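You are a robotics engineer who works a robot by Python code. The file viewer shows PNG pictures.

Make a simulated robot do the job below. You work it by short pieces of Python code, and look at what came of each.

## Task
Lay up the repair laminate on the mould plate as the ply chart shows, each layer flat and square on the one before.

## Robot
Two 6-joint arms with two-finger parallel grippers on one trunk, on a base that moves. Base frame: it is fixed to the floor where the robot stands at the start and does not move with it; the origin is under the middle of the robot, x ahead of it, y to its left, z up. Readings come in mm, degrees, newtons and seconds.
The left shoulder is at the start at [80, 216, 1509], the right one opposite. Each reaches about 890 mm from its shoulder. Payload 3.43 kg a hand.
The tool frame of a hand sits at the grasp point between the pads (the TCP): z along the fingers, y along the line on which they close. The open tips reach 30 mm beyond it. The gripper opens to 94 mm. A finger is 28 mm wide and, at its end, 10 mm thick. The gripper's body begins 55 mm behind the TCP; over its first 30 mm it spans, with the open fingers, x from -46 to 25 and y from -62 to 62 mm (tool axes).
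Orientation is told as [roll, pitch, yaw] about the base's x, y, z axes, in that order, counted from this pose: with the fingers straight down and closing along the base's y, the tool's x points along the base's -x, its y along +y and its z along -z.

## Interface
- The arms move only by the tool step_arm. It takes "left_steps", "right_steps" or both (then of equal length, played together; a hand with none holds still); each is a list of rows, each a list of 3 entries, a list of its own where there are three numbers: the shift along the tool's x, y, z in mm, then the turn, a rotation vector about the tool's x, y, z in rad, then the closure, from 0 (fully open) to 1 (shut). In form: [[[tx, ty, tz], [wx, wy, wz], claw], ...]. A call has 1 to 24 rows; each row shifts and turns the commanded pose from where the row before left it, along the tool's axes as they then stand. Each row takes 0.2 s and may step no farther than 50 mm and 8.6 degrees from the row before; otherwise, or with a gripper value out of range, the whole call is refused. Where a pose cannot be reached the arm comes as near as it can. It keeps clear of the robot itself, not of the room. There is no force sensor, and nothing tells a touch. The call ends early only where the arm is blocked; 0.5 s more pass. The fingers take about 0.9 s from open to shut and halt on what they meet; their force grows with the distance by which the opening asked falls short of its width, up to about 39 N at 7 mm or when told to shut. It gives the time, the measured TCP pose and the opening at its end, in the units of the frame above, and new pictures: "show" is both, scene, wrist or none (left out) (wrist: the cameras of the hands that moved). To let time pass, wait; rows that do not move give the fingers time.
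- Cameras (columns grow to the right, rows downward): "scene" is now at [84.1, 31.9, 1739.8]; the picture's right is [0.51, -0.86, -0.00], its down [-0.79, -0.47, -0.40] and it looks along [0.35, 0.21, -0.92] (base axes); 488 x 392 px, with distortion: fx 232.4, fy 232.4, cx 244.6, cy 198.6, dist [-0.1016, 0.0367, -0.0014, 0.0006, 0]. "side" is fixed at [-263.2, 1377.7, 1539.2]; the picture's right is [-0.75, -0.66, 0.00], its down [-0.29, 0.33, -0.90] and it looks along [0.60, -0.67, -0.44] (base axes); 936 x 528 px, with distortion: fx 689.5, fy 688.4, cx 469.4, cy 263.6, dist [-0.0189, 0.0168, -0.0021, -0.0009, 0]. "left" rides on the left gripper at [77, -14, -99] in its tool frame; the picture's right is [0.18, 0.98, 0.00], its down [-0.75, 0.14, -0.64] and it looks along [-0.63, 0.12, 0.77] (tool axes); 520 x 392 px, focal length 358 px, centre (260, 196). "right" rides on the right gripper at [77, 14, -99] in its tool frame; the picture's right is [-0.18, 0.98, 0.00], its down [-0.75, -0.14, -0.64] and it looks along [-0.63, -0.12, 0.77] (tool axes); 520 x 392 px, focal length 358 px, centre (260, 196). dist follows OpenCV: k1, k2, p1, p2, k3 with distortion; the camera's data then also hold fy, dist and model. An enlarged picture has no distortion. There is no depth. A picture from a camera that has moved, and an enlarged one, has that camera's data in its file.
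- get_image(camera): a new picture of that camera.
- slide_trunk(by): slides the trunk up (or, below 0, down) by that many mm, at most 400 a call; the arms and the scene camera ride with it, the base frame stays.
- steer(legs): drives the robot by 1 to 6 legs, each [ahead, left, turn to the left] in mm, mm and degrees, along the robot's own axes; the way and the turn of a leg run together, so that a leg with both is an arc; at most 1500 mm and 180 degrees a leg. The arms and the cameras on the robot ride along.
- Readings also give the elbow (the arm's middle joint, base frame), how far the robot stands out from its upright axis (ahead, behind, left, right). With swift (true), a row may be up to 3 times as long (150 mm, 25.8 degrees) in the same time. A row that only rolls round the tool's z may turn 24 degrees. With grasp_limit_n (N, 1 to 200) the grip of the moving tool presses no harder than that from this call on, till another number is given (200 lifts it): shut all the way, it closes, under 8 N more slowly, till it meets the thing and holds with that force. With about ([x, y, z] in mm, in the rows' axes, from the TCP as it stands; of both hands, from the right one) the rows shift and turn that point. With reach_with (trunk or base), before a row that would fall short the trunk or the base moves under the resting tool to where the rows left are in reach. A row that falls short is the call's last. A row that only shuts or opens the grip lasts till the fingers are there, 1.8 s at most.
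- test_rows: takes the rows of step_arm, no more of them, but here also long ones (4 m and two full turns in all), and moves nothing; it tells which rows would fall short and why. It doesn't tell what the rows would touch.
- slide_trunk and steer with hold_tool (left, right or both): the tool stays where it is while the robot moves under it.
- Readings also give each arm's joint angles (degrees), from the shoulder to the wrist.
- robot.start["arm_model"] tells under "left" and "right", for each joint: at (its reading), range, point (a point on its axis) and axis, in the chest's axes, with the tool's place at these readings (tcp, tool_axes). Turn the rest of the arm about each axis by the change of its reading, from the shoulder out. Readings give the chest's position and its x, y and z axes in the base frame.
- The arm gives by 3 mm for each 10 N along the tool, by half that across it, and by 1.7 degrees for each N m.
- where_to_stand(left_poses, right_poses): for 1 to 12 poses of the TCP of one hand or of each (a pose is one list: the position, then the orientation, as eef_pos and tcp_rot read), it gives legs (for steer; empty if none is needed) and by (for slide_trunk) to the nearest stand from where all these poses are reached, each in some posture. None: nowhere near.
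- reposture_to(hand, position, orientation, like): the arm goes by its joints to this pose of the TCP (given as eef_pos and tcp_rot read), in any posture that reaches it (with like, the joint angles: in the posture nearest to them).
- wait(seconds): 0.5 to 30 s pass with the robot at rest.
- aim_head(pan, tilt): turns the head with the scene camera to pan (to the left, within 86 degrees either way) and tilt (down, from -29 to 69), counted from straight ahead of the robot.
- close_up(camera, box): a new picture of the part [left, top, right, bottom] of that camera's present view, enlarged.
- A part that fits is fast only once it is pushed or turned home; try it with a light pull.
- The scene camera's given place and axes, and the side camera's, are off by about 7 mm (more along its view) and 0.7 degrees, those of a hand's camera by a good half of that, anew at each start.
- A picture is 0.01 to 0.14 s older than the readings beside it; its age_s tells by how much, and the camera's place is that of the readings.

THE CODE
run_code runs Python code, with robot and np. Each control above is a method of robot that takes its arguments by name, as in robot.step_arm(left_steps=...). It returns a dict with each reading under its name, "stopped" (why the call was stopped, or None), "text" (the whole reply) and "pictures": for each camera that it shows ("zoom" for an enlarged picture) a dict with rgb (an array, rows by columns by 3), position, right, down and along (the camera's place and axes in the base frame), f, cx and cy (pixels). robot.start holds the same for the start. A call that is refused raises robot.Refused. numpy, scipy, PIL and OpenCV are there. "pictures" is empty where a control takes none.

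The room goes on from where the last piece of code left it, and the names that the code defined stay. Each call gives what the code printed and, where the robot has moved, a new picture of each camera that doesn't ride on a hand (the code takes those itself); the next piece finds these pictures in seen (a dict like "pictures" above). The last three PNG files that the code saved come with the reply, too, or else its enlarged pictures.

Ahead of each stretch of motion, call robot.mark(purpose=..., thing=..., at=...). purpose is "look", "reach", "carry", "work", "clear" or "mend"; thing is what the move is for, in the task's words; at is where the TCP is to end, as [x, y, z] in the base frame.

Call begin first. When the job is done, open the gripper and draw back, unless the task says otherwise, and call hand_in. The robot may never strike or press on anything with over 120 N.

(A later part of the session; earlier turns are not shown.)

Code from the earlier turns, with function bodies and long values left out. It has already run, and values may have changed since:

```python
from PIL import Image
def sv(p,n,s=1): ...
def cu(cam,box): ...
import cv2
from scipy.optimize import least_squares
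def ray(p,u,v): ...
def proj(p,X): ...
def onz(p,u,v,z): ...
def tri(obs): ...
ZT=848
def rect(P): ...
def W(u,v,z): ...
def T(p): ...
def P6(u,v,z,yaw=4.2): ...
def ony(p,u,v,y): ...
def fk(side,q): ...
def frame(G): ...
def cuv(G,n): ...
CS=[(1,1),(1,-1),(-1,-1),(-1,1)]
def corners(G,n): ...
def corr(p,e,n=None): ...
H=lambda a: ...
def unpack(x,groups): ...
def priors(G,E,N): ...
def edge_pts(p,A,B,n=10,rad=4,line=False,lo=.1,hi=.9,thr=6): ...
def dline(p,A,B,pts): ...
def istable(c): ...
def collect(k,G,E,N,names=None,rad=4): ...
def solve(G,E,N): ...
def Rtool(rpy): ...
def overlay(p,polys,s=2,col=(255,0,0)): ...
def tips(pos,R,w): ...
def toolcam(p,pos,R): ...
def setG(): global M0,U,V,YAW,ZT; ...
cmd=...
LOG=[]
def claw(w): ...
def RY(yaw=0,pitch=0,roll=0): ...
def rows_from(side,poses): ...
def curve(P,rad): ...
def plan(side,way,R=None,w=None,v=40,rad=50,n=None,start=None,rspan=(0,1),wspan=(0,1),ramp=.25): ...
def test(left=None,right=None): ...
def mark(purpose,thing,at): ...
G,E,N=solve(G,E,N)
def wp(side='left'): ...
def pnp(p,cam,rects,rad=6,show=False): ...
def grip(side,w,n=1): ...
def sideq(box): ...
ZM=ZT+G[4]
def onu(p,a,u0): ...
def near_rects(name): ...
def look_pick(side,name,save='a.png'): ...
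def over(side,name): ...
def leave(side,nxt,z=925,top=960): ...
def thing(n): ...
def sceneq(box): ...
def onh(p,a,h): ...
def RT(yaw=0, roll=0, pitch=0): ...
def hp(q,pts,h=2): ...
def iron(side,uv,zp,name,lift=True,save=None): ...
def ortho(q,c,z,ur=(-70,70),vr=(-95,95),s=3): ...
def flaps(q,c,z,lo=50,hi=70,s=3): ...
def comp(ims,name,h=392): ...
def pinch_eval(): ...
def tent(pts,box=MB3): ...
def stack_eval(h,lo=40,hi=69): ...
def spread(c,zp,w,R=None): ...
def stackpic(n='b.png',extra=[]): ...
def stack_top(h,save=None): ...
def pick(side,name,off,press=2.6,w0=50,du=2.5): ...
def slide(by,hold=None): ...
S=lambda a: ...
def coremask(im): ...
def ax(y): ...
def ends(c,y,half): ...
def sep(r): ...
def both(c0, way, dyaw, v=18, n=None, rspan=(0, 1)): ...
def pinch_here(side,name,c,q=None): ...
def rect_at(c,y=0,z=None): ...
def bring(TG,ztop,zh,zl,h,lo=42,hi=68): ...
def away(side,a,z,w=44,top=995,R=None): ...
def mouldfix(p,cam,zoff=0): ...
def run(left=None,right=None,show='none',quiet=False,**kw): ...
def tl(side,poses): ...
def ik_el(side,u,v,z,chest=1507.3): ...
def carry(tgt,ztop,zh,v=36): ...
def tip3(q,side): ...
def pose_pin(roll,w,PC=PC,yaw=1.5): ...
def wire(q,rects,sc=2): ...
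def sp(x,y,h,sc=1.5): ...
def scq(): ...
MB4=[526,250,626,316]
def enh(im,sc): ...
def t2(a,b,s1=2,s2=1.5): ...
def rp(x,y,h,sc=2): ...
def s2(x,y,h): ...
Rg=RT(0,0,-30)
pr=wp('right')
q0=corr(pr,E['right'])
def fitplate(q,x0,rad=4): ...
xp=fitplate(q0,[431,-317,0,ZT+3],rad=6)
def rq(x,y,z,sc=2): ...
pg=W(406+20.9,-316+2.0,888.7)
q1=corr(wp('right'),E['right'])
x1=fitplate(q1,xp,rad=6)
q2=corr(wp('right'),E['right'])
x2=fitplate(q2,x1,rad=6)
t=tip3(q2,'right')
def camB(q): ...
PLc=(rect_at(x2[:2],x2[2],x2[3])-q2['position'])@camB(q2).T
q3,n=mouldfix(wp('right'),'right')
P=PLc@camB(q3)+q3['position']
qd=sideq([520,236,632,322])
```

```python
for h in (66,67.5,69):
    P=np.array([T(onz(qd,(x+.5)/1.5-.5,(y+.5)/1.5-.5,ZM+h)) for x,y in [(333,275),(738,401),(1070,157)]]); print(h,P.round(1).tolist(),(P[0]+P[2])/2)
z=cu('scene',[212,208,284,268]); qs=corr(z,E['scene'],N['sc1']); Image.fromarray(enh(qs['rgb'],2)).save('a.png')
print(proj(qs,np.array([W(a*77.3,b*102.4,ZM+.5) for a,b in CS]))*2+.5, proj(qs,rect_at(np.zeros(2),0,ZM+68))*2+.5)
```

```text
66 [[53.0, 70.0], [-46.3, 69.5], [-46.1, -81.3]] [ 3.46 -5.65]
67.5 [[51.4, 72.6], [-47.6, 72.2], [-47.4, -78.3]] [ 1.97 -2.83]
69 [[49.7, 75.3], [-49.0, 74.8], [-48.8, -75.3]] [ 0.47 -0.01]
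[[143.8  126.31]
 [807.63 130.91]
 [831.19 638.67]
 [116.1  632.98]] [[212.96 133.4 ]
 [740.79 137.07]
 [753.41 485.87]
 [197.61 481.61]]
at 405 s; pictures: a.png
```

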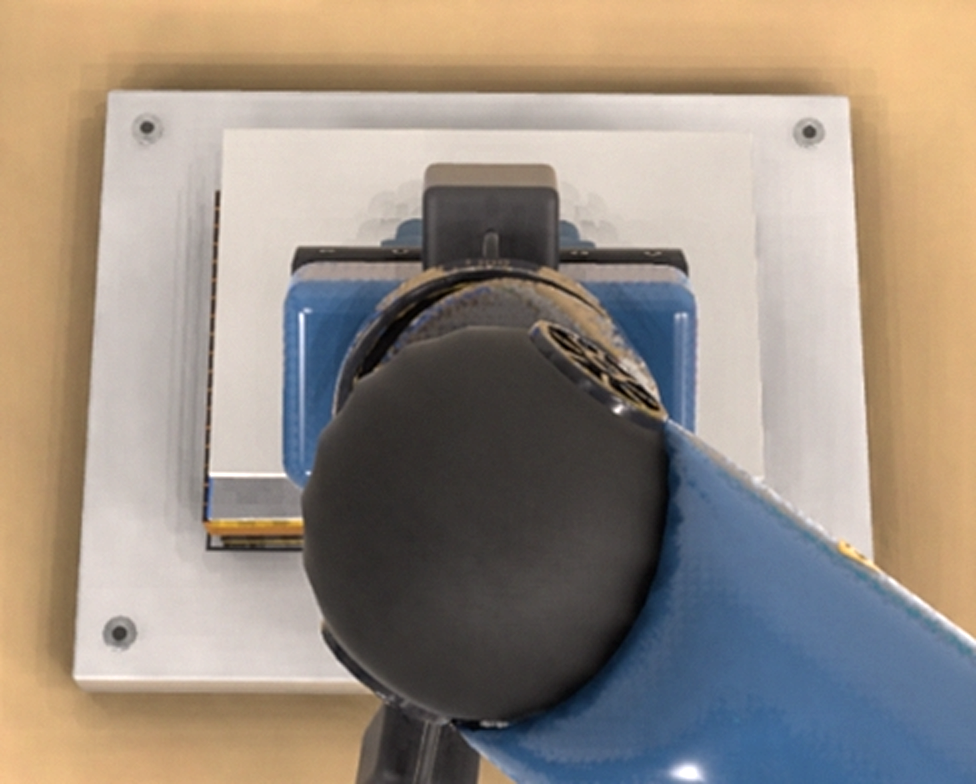

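```python
cP=np.array([-4-2.0,1.4+2.5])
mark('carry','pressure plate',W(*cP,937))
r=run(right=plan('right',[W(*cP,969),W(*cP,937)],v=5,rad=4))
qd=sideq(MB4); Image.fromarray(enh(qd['rgb'],1.5)).save('c.png')
z=cu('scene',[212,208,284,268]); qs=corr(z,E['scene'],N['sc1']); Image.fromarray(enh(qs['rgb'],2)).save('a.png')
```

```text
right t 407.3 uv [-7.6   2.16] z 939.1 err [-1.48 -1.85  2.1 ] rot [-0.2, -30.1, 4.1] w 27.0 chest 1507.1
at 407 s; pictures: scene, side, c.png, a.png
```

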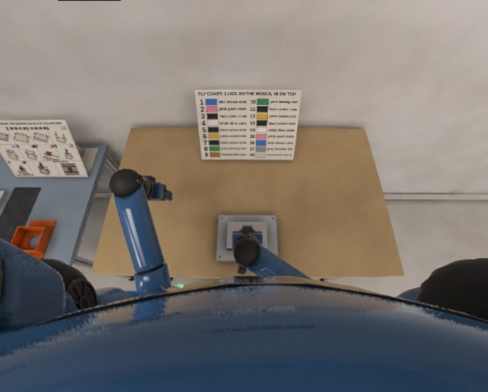

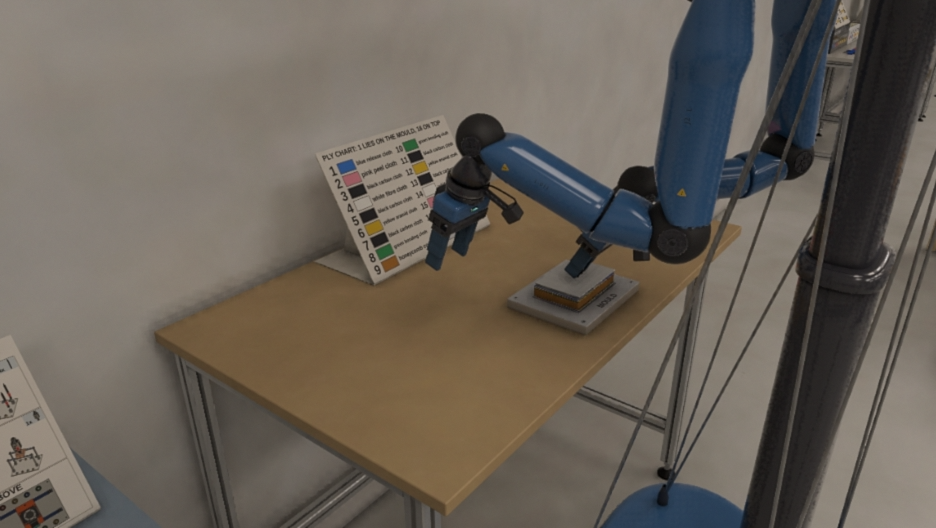

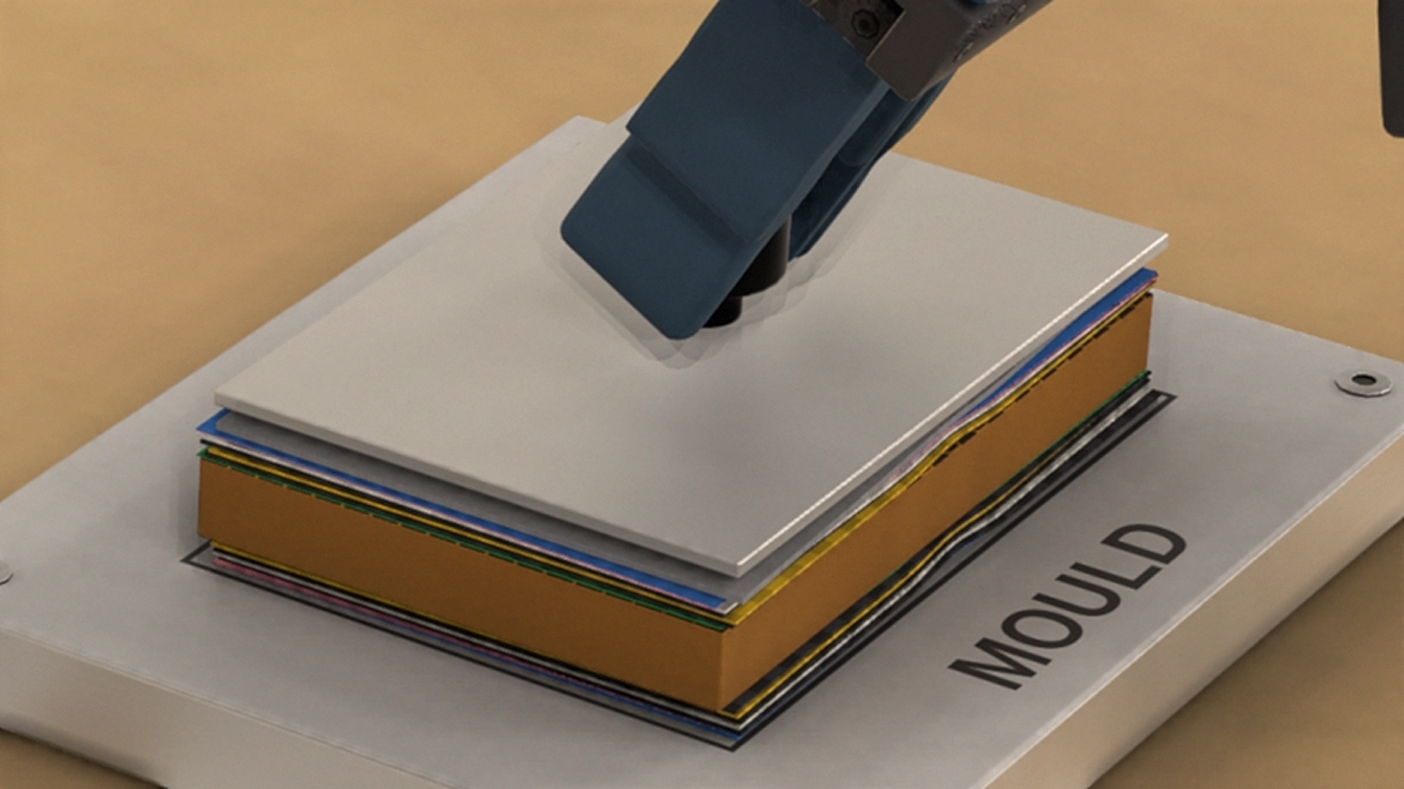

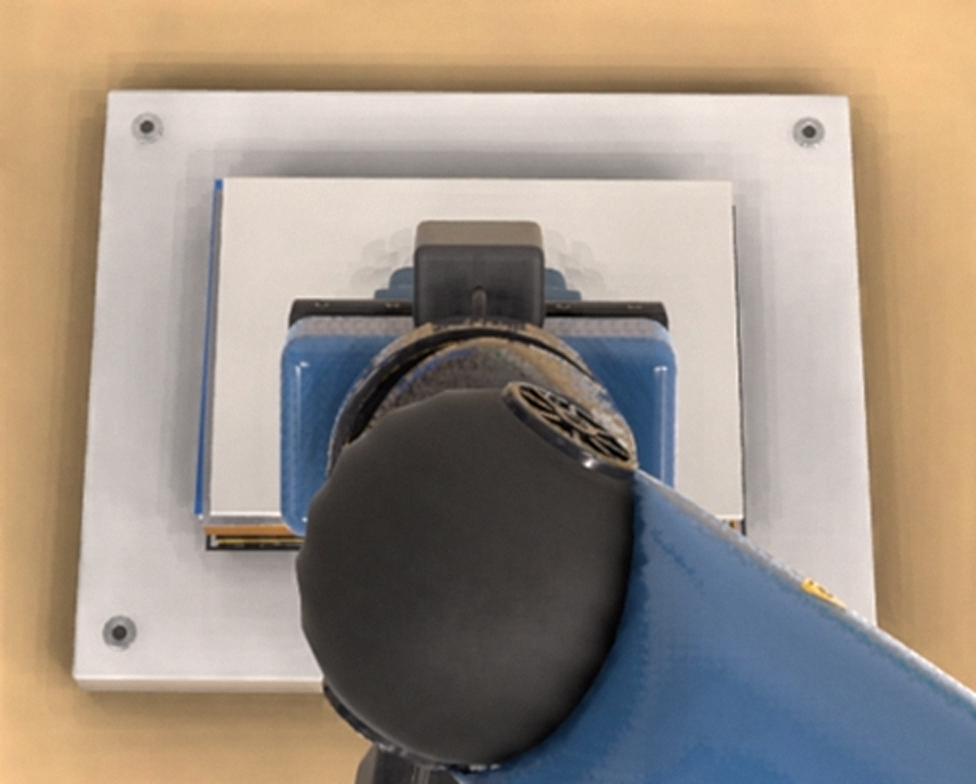

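```python
qs['cx']+=1.1; qs['cy']+=.15
for nm,a,b in [('plate FL',(223,179),(216,393)),('plate NL',(210,514),(738,563)),('plate NR',(742,518),(1168,235)),('blue FL',(215,180),(196,429)),('blue NL',(195,515),(719,606)),('outline NL',(208,548),(736,749))]:
    print(nm,t2(a,b))
q=qd
for nm,x,y,h in [('core NL bot',720,711,5.3),('core FL bot',198,536,5.3),('core NR bot',1147,371,5.3),('blue NR',1157,272,25),('bottom blue NL',734,741,.3),('felt NL',728,606,26),('felt FL',221,414,26.5)]: print(nm,sp(x,y,h))
```

```text
plate FL [49.  75.3 31.8  0.1]
plate NL [-50.2  75.   32.    0.1]
plate NR [-50.3 -74.5  31.9   0. ]
blue FL [50.9 78.1 25.6  0.1]
blue NL [-49.4  79.6  26.    0.2]
outline NL [-53.1  77.6   0.1   0.4]
core NL bot [-49.6  76.6]
core FL bot [49.8 77.5]
core NR bot [-49.2 -73.9]
blue NR [-49.5 -73.2]
bottom blue NL [-52.2  75.9]
felt NL [-50.8  78.7]
felt FL [49.4 72.5]
at 407 s; pictures: none, as the robot has not moved
```

```python
cP2=cP+np.array([.3,.8])
mark('work','pressure plate',W(*cP2,930.5))
pl=plan('right',[W(*cP2,930.5)],n=5); pl+=[pl[-1]]*2
r=run(right=pl)
qd=sideq(MB4); Image.fromarray(enh(qd['rgb'],1.5)).save('c.png')
z=cu('scene',[212,208,284,268]); qs=corr(z,E['scene'],N['sc1']); Image.fromarray(enh(qs['rgb'],2)).save('a.png')
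```

```text
right t 408.8 uv [-7.38  2.55] z 936.4 err [-1.52 -2.26  5.9 ] rot [-0.1, -30.4, 4.0] w 27.0 chest 1506.7
at 409 s; pictures: scene, side, c.png, a.png
```

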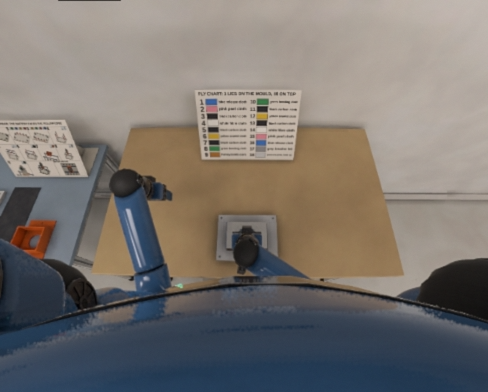

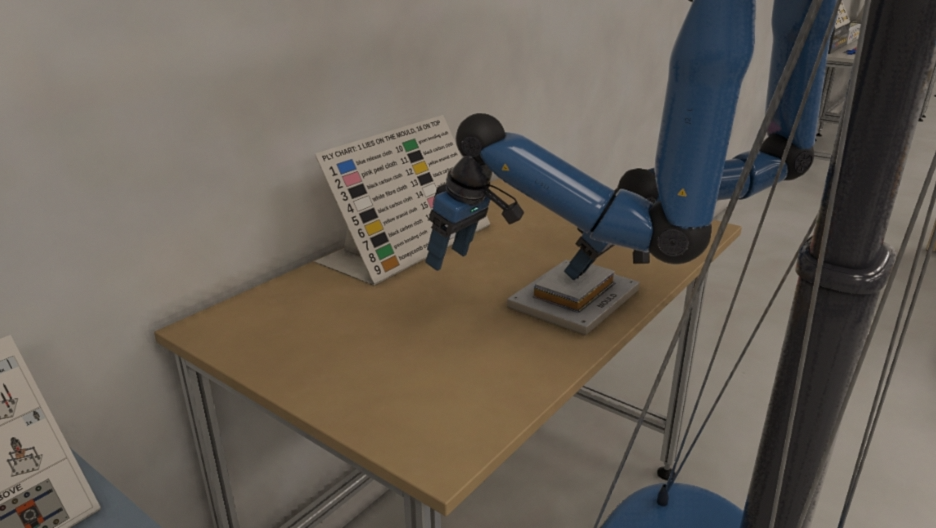

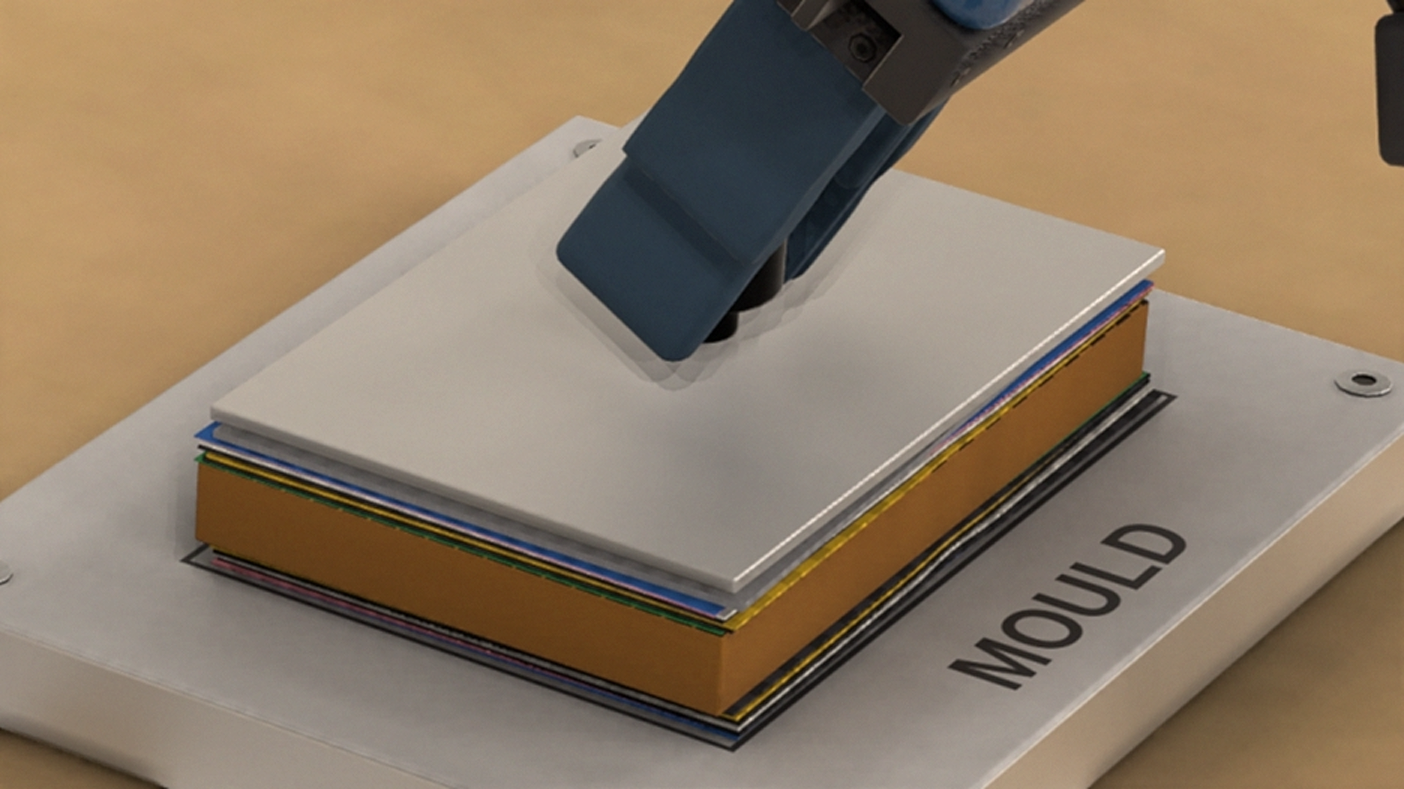

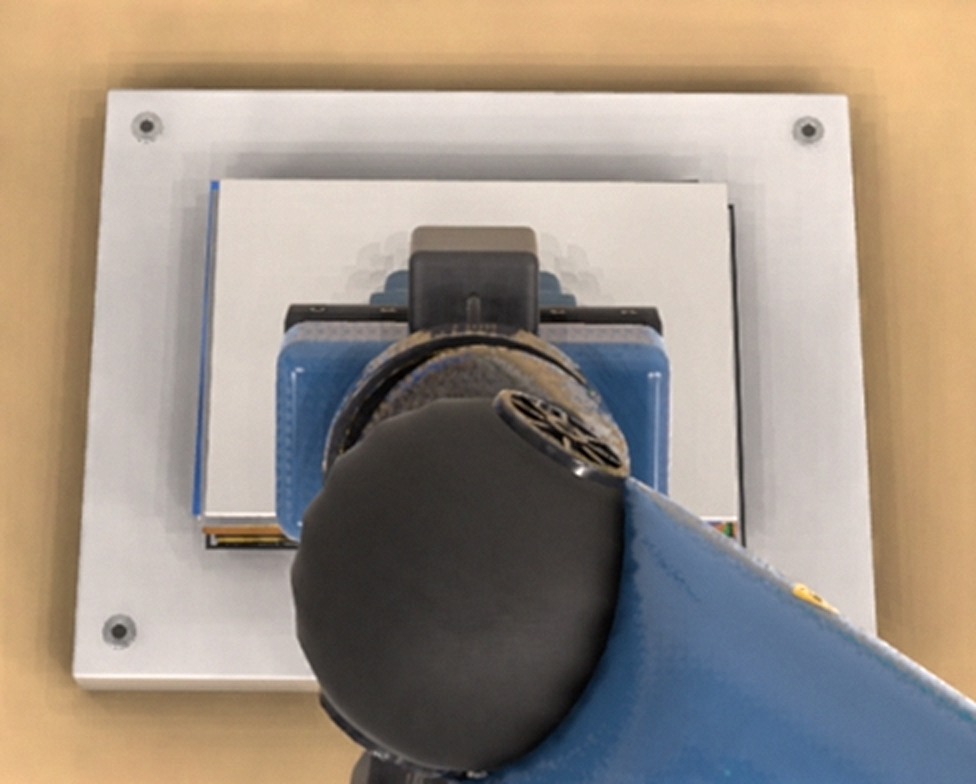

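```python
mark('clear','pressure plate',W(cP2[0]-12,cP2[1]-1.5,985))
pl=plan('right',[W(cP2[0]-.8,cP2[1]-1.3,939)],n=5)
r=run(right=pl)
qd=sideq(MB4); i0=enh(qd['rgb'],1)
r=run(right=grip('right',52))
r=run(right=plan('right',[W(cP2[0]-3,cP2[1]-1.5,960),W(cP2[0]-12,cP2[1]-1.5,985)],w=60,v=12,rad=15))
qd=sideq(MB4); Image.fromarray(enh(qd['rgb'],1.5)).save('c.png'); Image.fromarray(i0).save('b.png')
Image.fromarray(cv2.resize(wp('right')['rgb'],None,fx=2,fy=2,interpolation=cv2.INTER_CUBIC)).save('a.png')
```

```text
right t 410.1 uv [-7.77  2.68] z 941.7 err [-1.21 -0.81  2.7 ] rot [0.0, -30.0, 4.0] w 27.0 chest 1507.4
right t 411.1 uv [-8.08  1.1 ] z 940.5 err [-1.41 -2.41  1.5 ] rot [0.0, -30.0, 4.0] w 52.1 chest 1507.4
right t 412.7 uv [-17.83   2.09] z 986.7 err [-0.06 -1.12  1.7 ] rot [-0.5, -30.0, 4.3] w 60.1 chest 1507.4
at 413 s; pictures: scene, side, c.png, b.png, a.png
```

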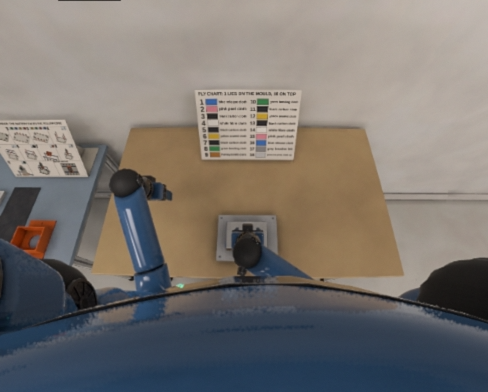

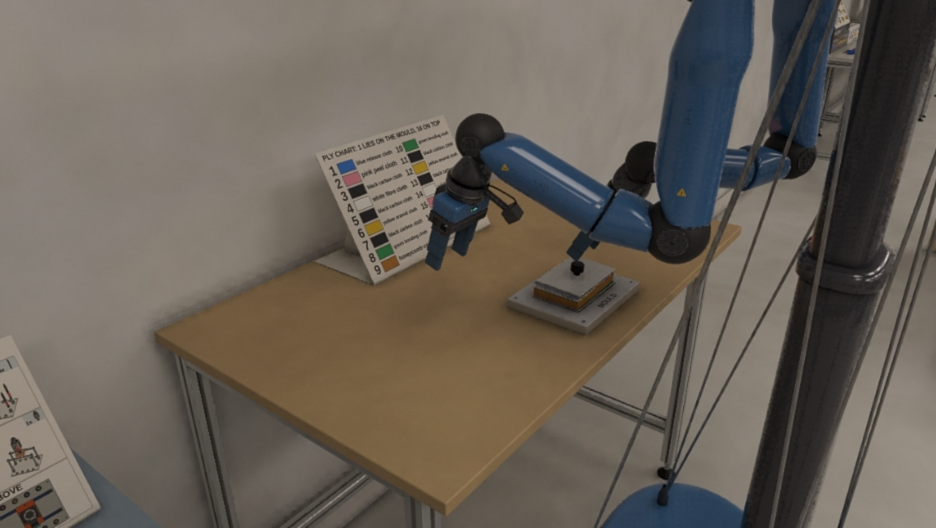

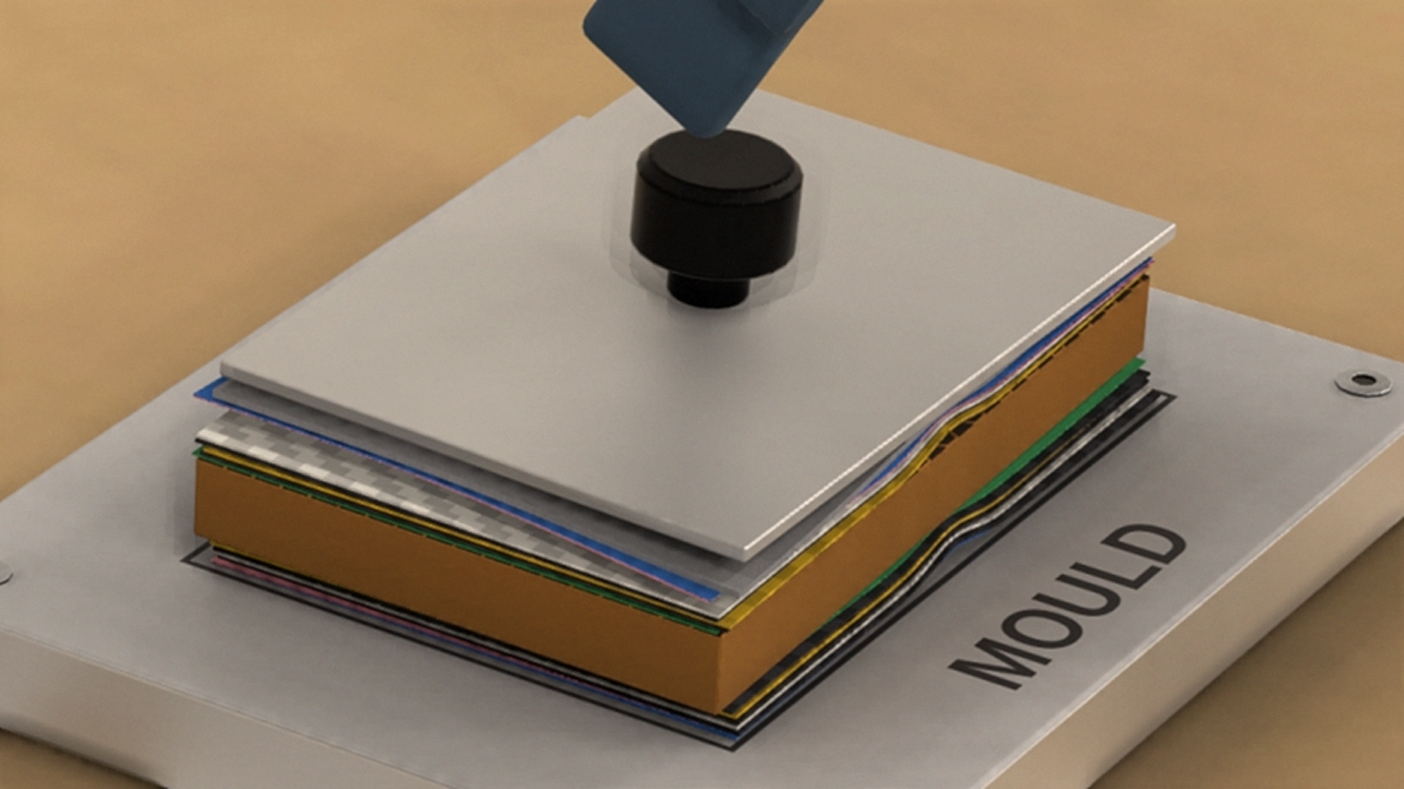

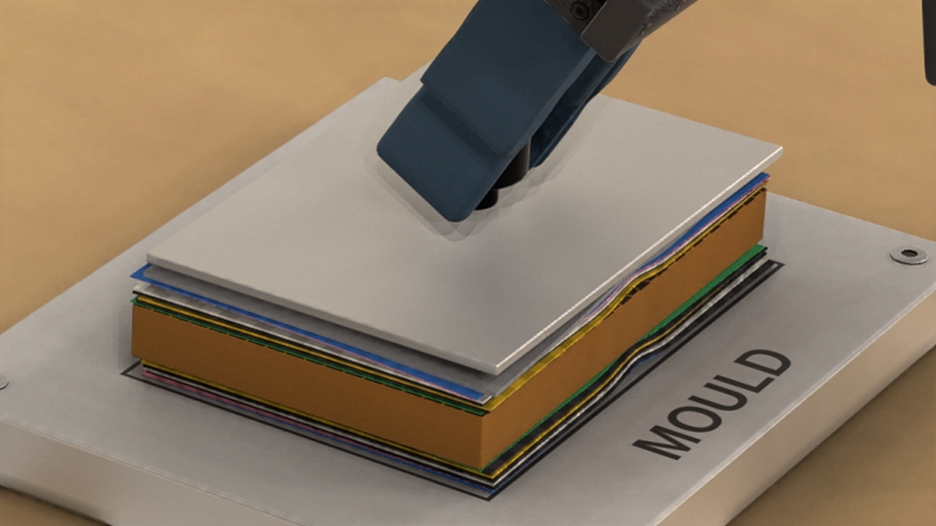

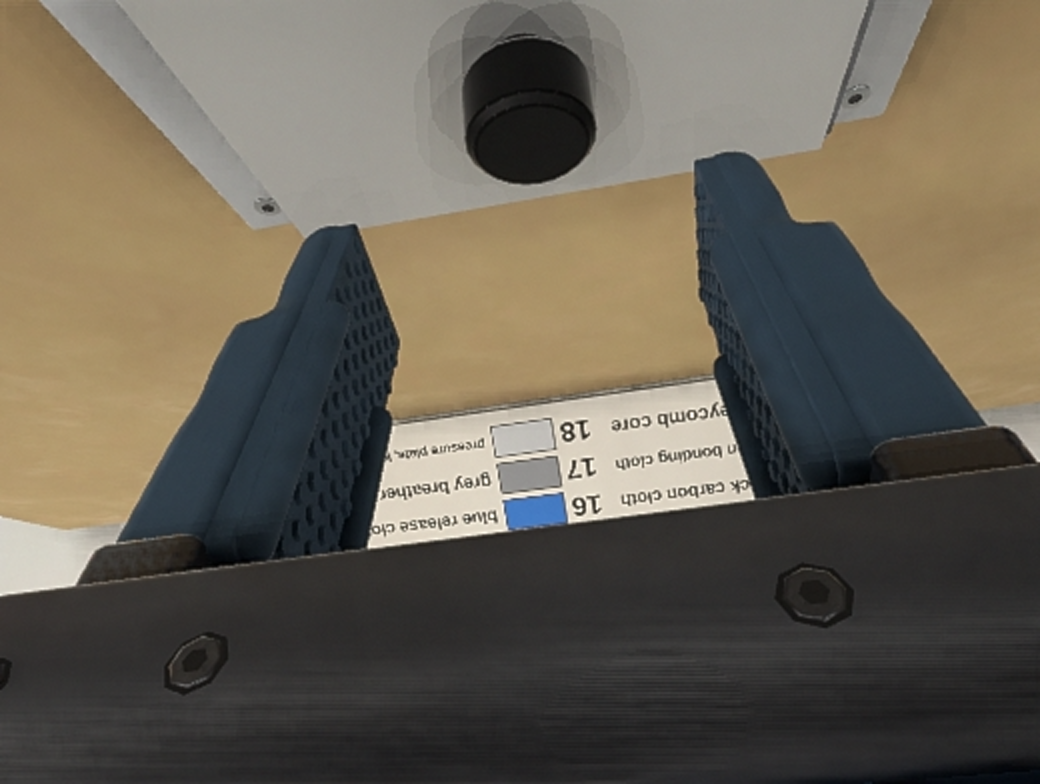

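```python
cQ=(3,2.5)
mark('work','pressure plate',W(*cQ,930))
pl=plan('right',[W(*cQ,962),W(*cQ,938)],R=RY(0),w=60,n=8,rad=15,rspan=(0,.85))
r=run(right=pl)
q,n=mouldfix(wp('right'),'right'); t=tip3(q,'right'); print(n,T(t),t[2]-ZM)
assert np.abs(T(t)).max()<6
r=run(right=plan('right',[W(*cQ,914.5)],n=9))
qd=sideq(MB4); Image.fromarray(enh(qd['rgb'],1.5)).save('c.png')
```

```text
right t 414.5 uv [1.64 2.51] z 941.0 err [-1.35 -0.09  3.  ] rot [-0.3, 0.4, 4.3] w 60.1 chest 1507.4
screws 0 [0. 0. 0. 0. 0. 0.] [-0.73  0.64] 39.50713325718789
right t 416.6 uv [3.06 2.71] z 929.2 err [ 0.05  0.21 14.7 ] rot [0.1, 0.0, 4.4] w 60.1 chest 1507.5
at 417 s; pictures: scene, side, c.png
```

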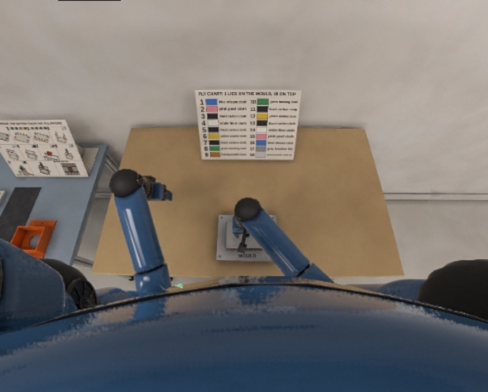

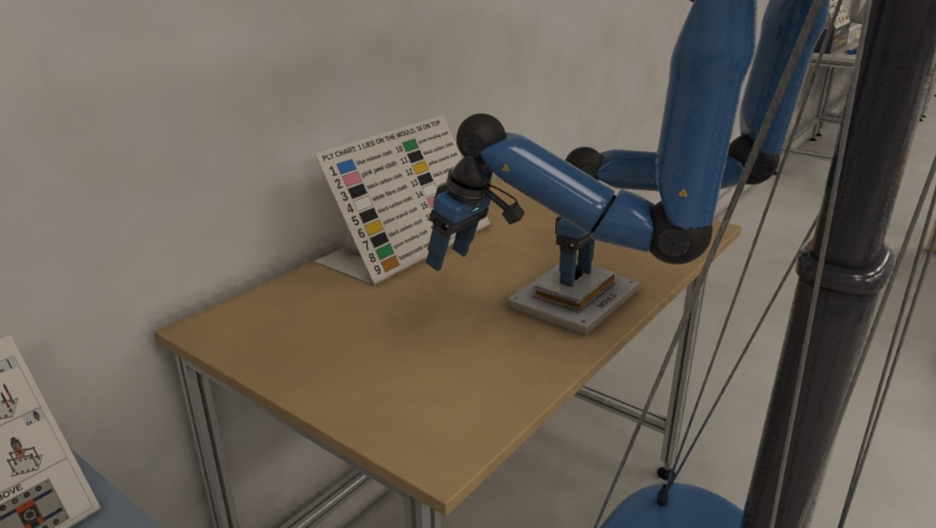

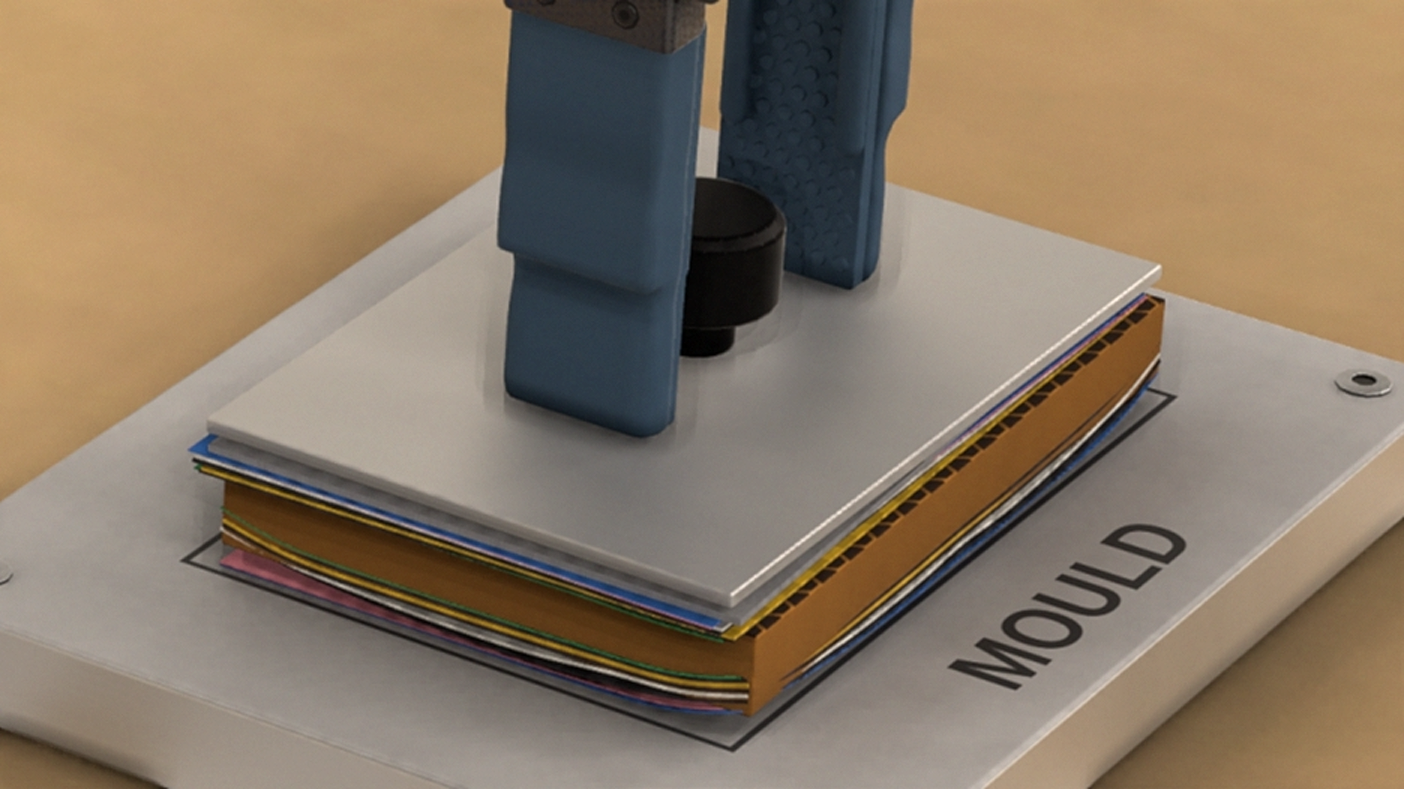

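```python
mark('clear','pressure plate',W(*cQ,945))
r=run(right=plan('right',[W(*cQ,926)],n=6))
qd=sideq(MB4); Image.fromarray(enh(qd['rgb'],1.5)).save('b.png')
```

```text
right t 418.6 uv [1.99 1.68] z 930.2 err [-0.95 -0.89  4.2 ] rot [0.1, 0.0, 4.5] w 60.1 chest 1508.1
at 419 s; pictures: scene, side, b.png
```

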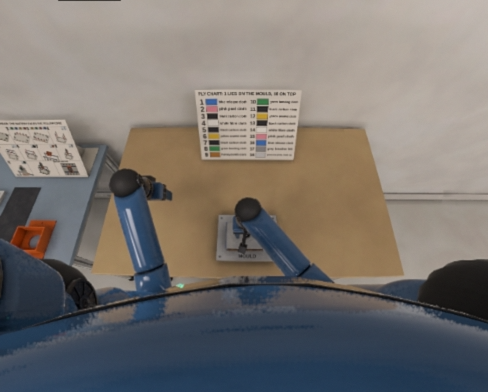

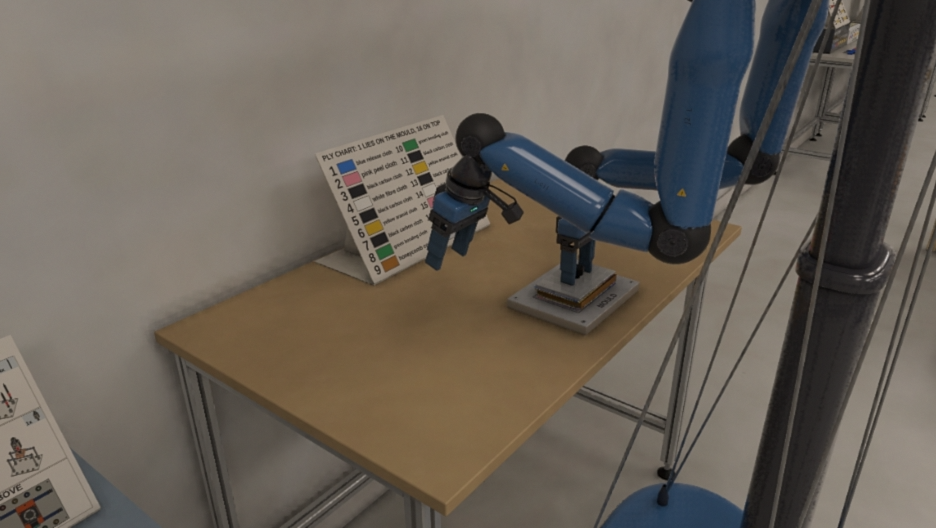

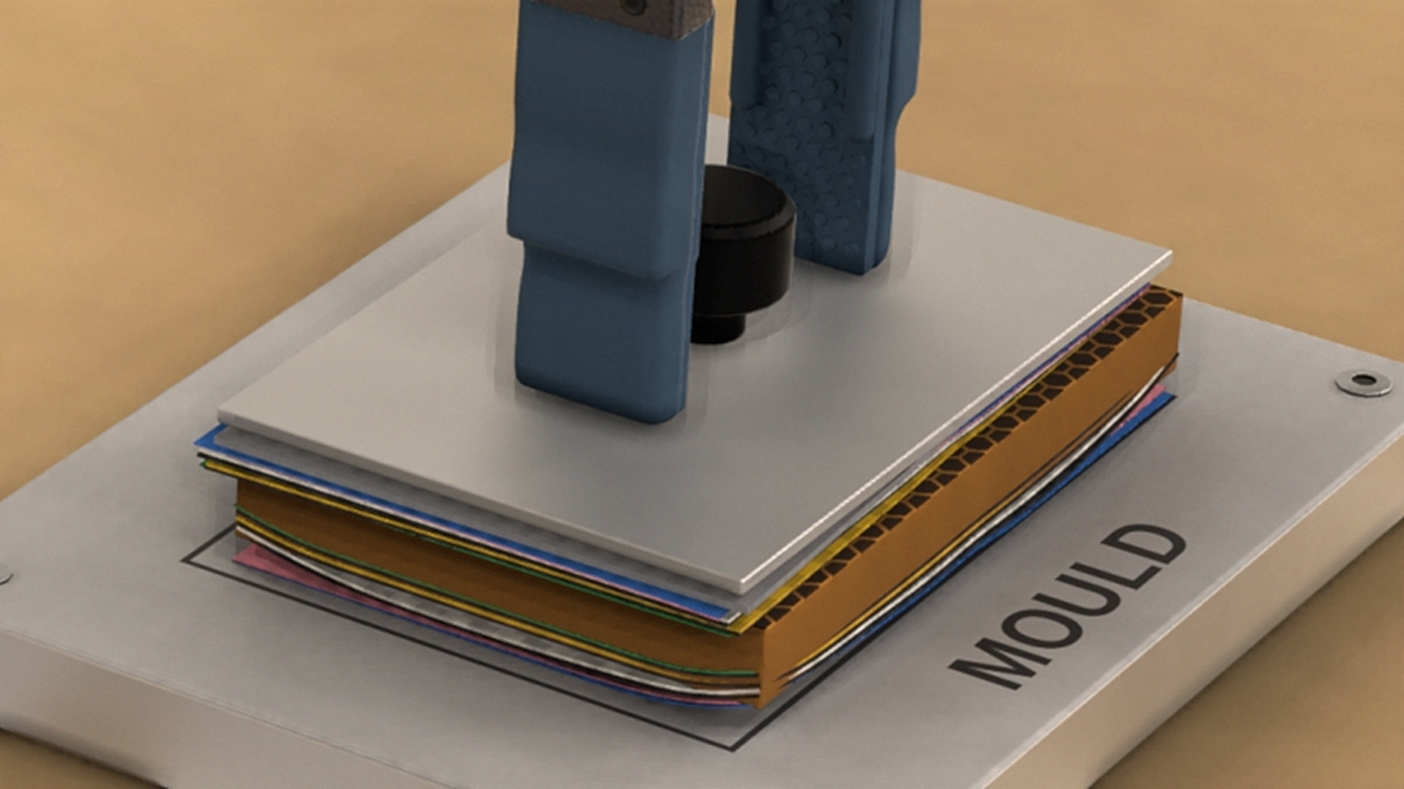

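```python
r=run(right=plan('right',[W(*cQ,945),W(*cQ,975)],n=7))
qd=sideq(MB4); Image.fromarray(enh(qd['rgb'],1.5)).save('a.png')
z1=cu('side',[560,292,600,316]); z2=cu('side',[528,280,568,304]); z3=cu('side',[586,270,626,302])
comp([enh(z2['rgb'],1),enh(z1['rgb'],1)],'b.png',450); comp([enh(z3['rgb'],1),wp('right')['rgb']],'c.png',450)
```

```text
right t 421.4 uv [1.82 0.69] z 977.2 err [-1.05 -1.89  2.2 ] rot [-0.2, 0.3, 4.4] w 60.1 chest 1508.1
at 421 s; pictures: scene, side, a.png, b.png, c.png
```

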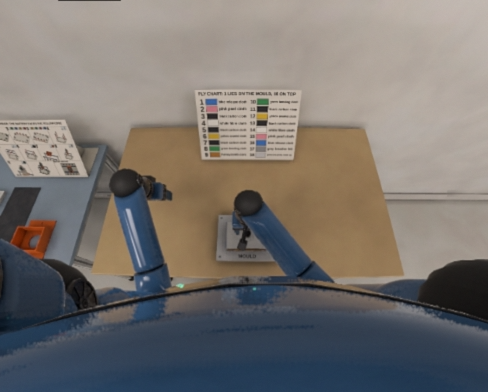

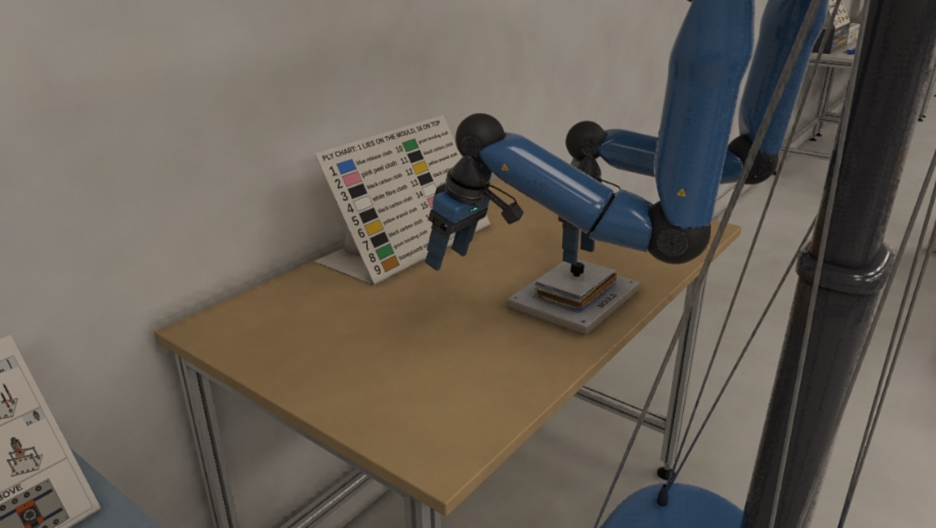

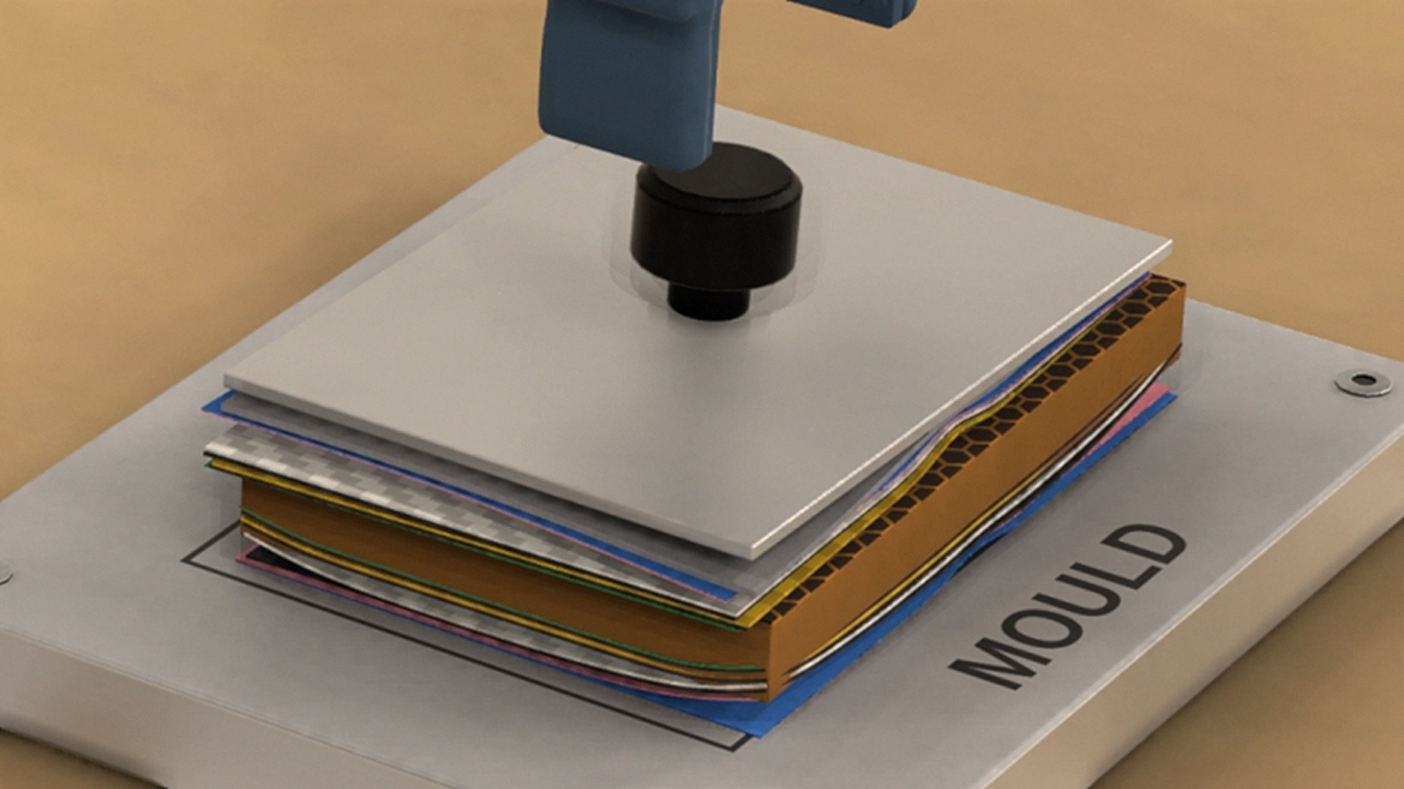

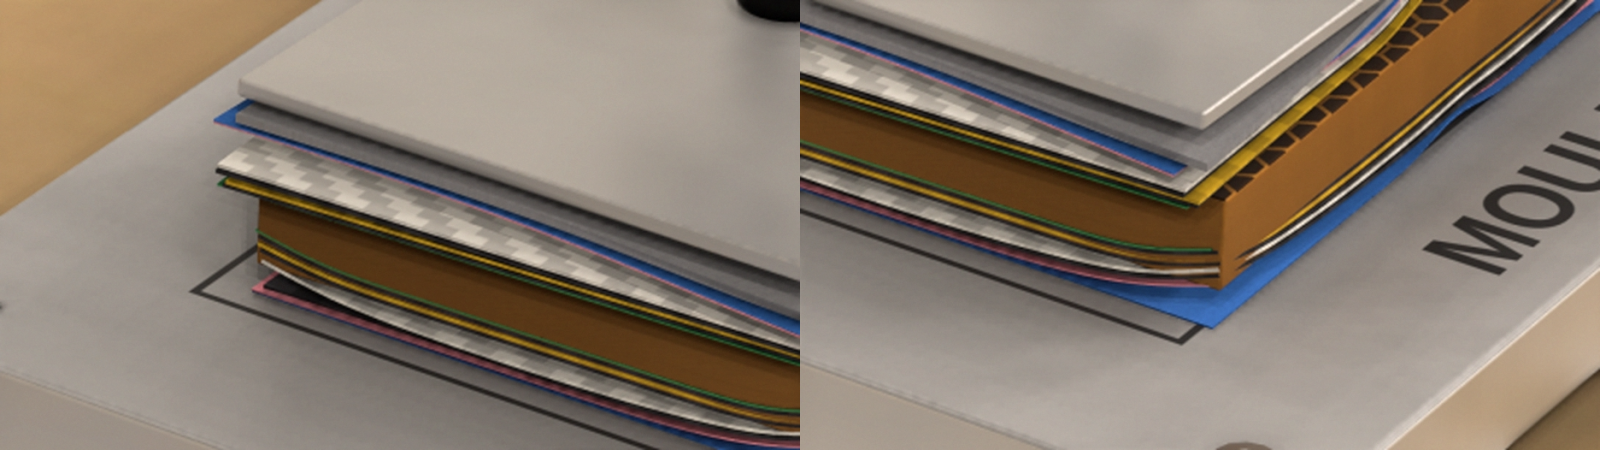

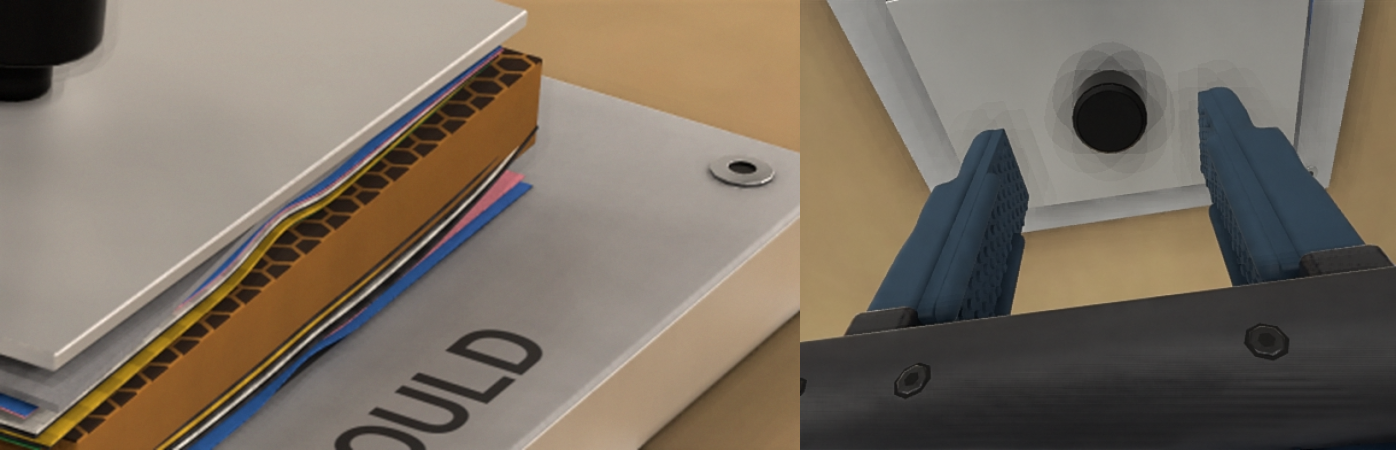

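```python
q=qd
for nm,x,y,hs in [('blue1 NL',760,737,[.4]),('blue1 NR',1177,397,[.4]),('pink FL',234,560,[1.2]),('core NL top',771,621,[19,20,21]),('core NL bot',769,701,[4,5,6]),('core NR top',1186,283,[19,20,21]),('core NR bot',1181,356,[4,5,6]),('core FL bot',240,537,[4,5,6]),
   ('green10 FL',203,466,[20,21,22]),('green10 NL',738,630,[20,21,22]),('white NL',737,615,[23,24]),('white FL',204,452,[23,24]),('plate NL',753,548,[32,33,34]),('plate FL',224,376,[32,33,34]),('plate NR',1172,241,[31,32,33])]:
    print(nm,[(h,sp(x,y,h).tolist()) for h in hs])
z=cu('scene',[212,208,284,268]); qs=corr(z,E['scene'],N['sc1']); Image.fromarray(enh(qs['rgb'],2)).save('a.png')
pr=wp('right'); q,n=mouldfix(pr,'right'); im,ok,uu,vv=ortho(q,(0,0),ZM+33,s=4); Image.fromarray(im).save('b.png'); print(n)
```

```text
blue1 NL [(0.4, [-55.0, 72.3])]
blue1 NR [(0.4, [-53.9, -76.9])]
pink FL [(1.2, [44.3, 74.5])]
core NL top [(19, [-52.8, 67.5]), (20, [-53.7, 69.1]), (21, [-54.5, 70.8])]
core NL bot [(4, [-53.2, 66.8]), (5, [-54.1, 68.4]), (6, [-54.9, 70.0])]
core NR top [(19, [-50.4, -83.6]), (20, [-51.3, -81.7]), (21, [-52.1, -79.9])]
core NR bot [(4, [-50.2, -85.1]), (5, [-51.0, -83.2]), (6, [-51.9, -81.4])]
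core FL bot [(4, [45.2, 71.5]), (5, [44.3, 73.1]), (6, [43.3, 74.7])]
green10 FL [(20, [48.1, 79.6]), (21, [47.1, 81.2]), (22, [46.1, 82.8])]
green10 NL [(20, [-50.9, 75.0]), (21, [-51.8, 76.6]), (22, [-52.6, 78.2])]
white NL [(23, [-50.9, 75.6]), (24, [-51.7, 77.2])]
white FL [(23, [47.7, 80.1]), (24, [46.7, 81.7])]
plate NL [(32, [-49.5, 69.1]), (33, [-50.3, 70.8]), (34, [-51.2, 72.5])]
plate FL [(32, [50.9, 69.7]), (33, [49.9, 71.3]), (34, [48.8, 73.0])]
plate NR [(31, [-51.2, -74.5]), (32, [-52.0, -72.6]), (33, [-52.9, -70.7])]
screws 0 [0. 0. 0. 0. 0. 0.]
at 421 s; pictures: a.png, b.png
```

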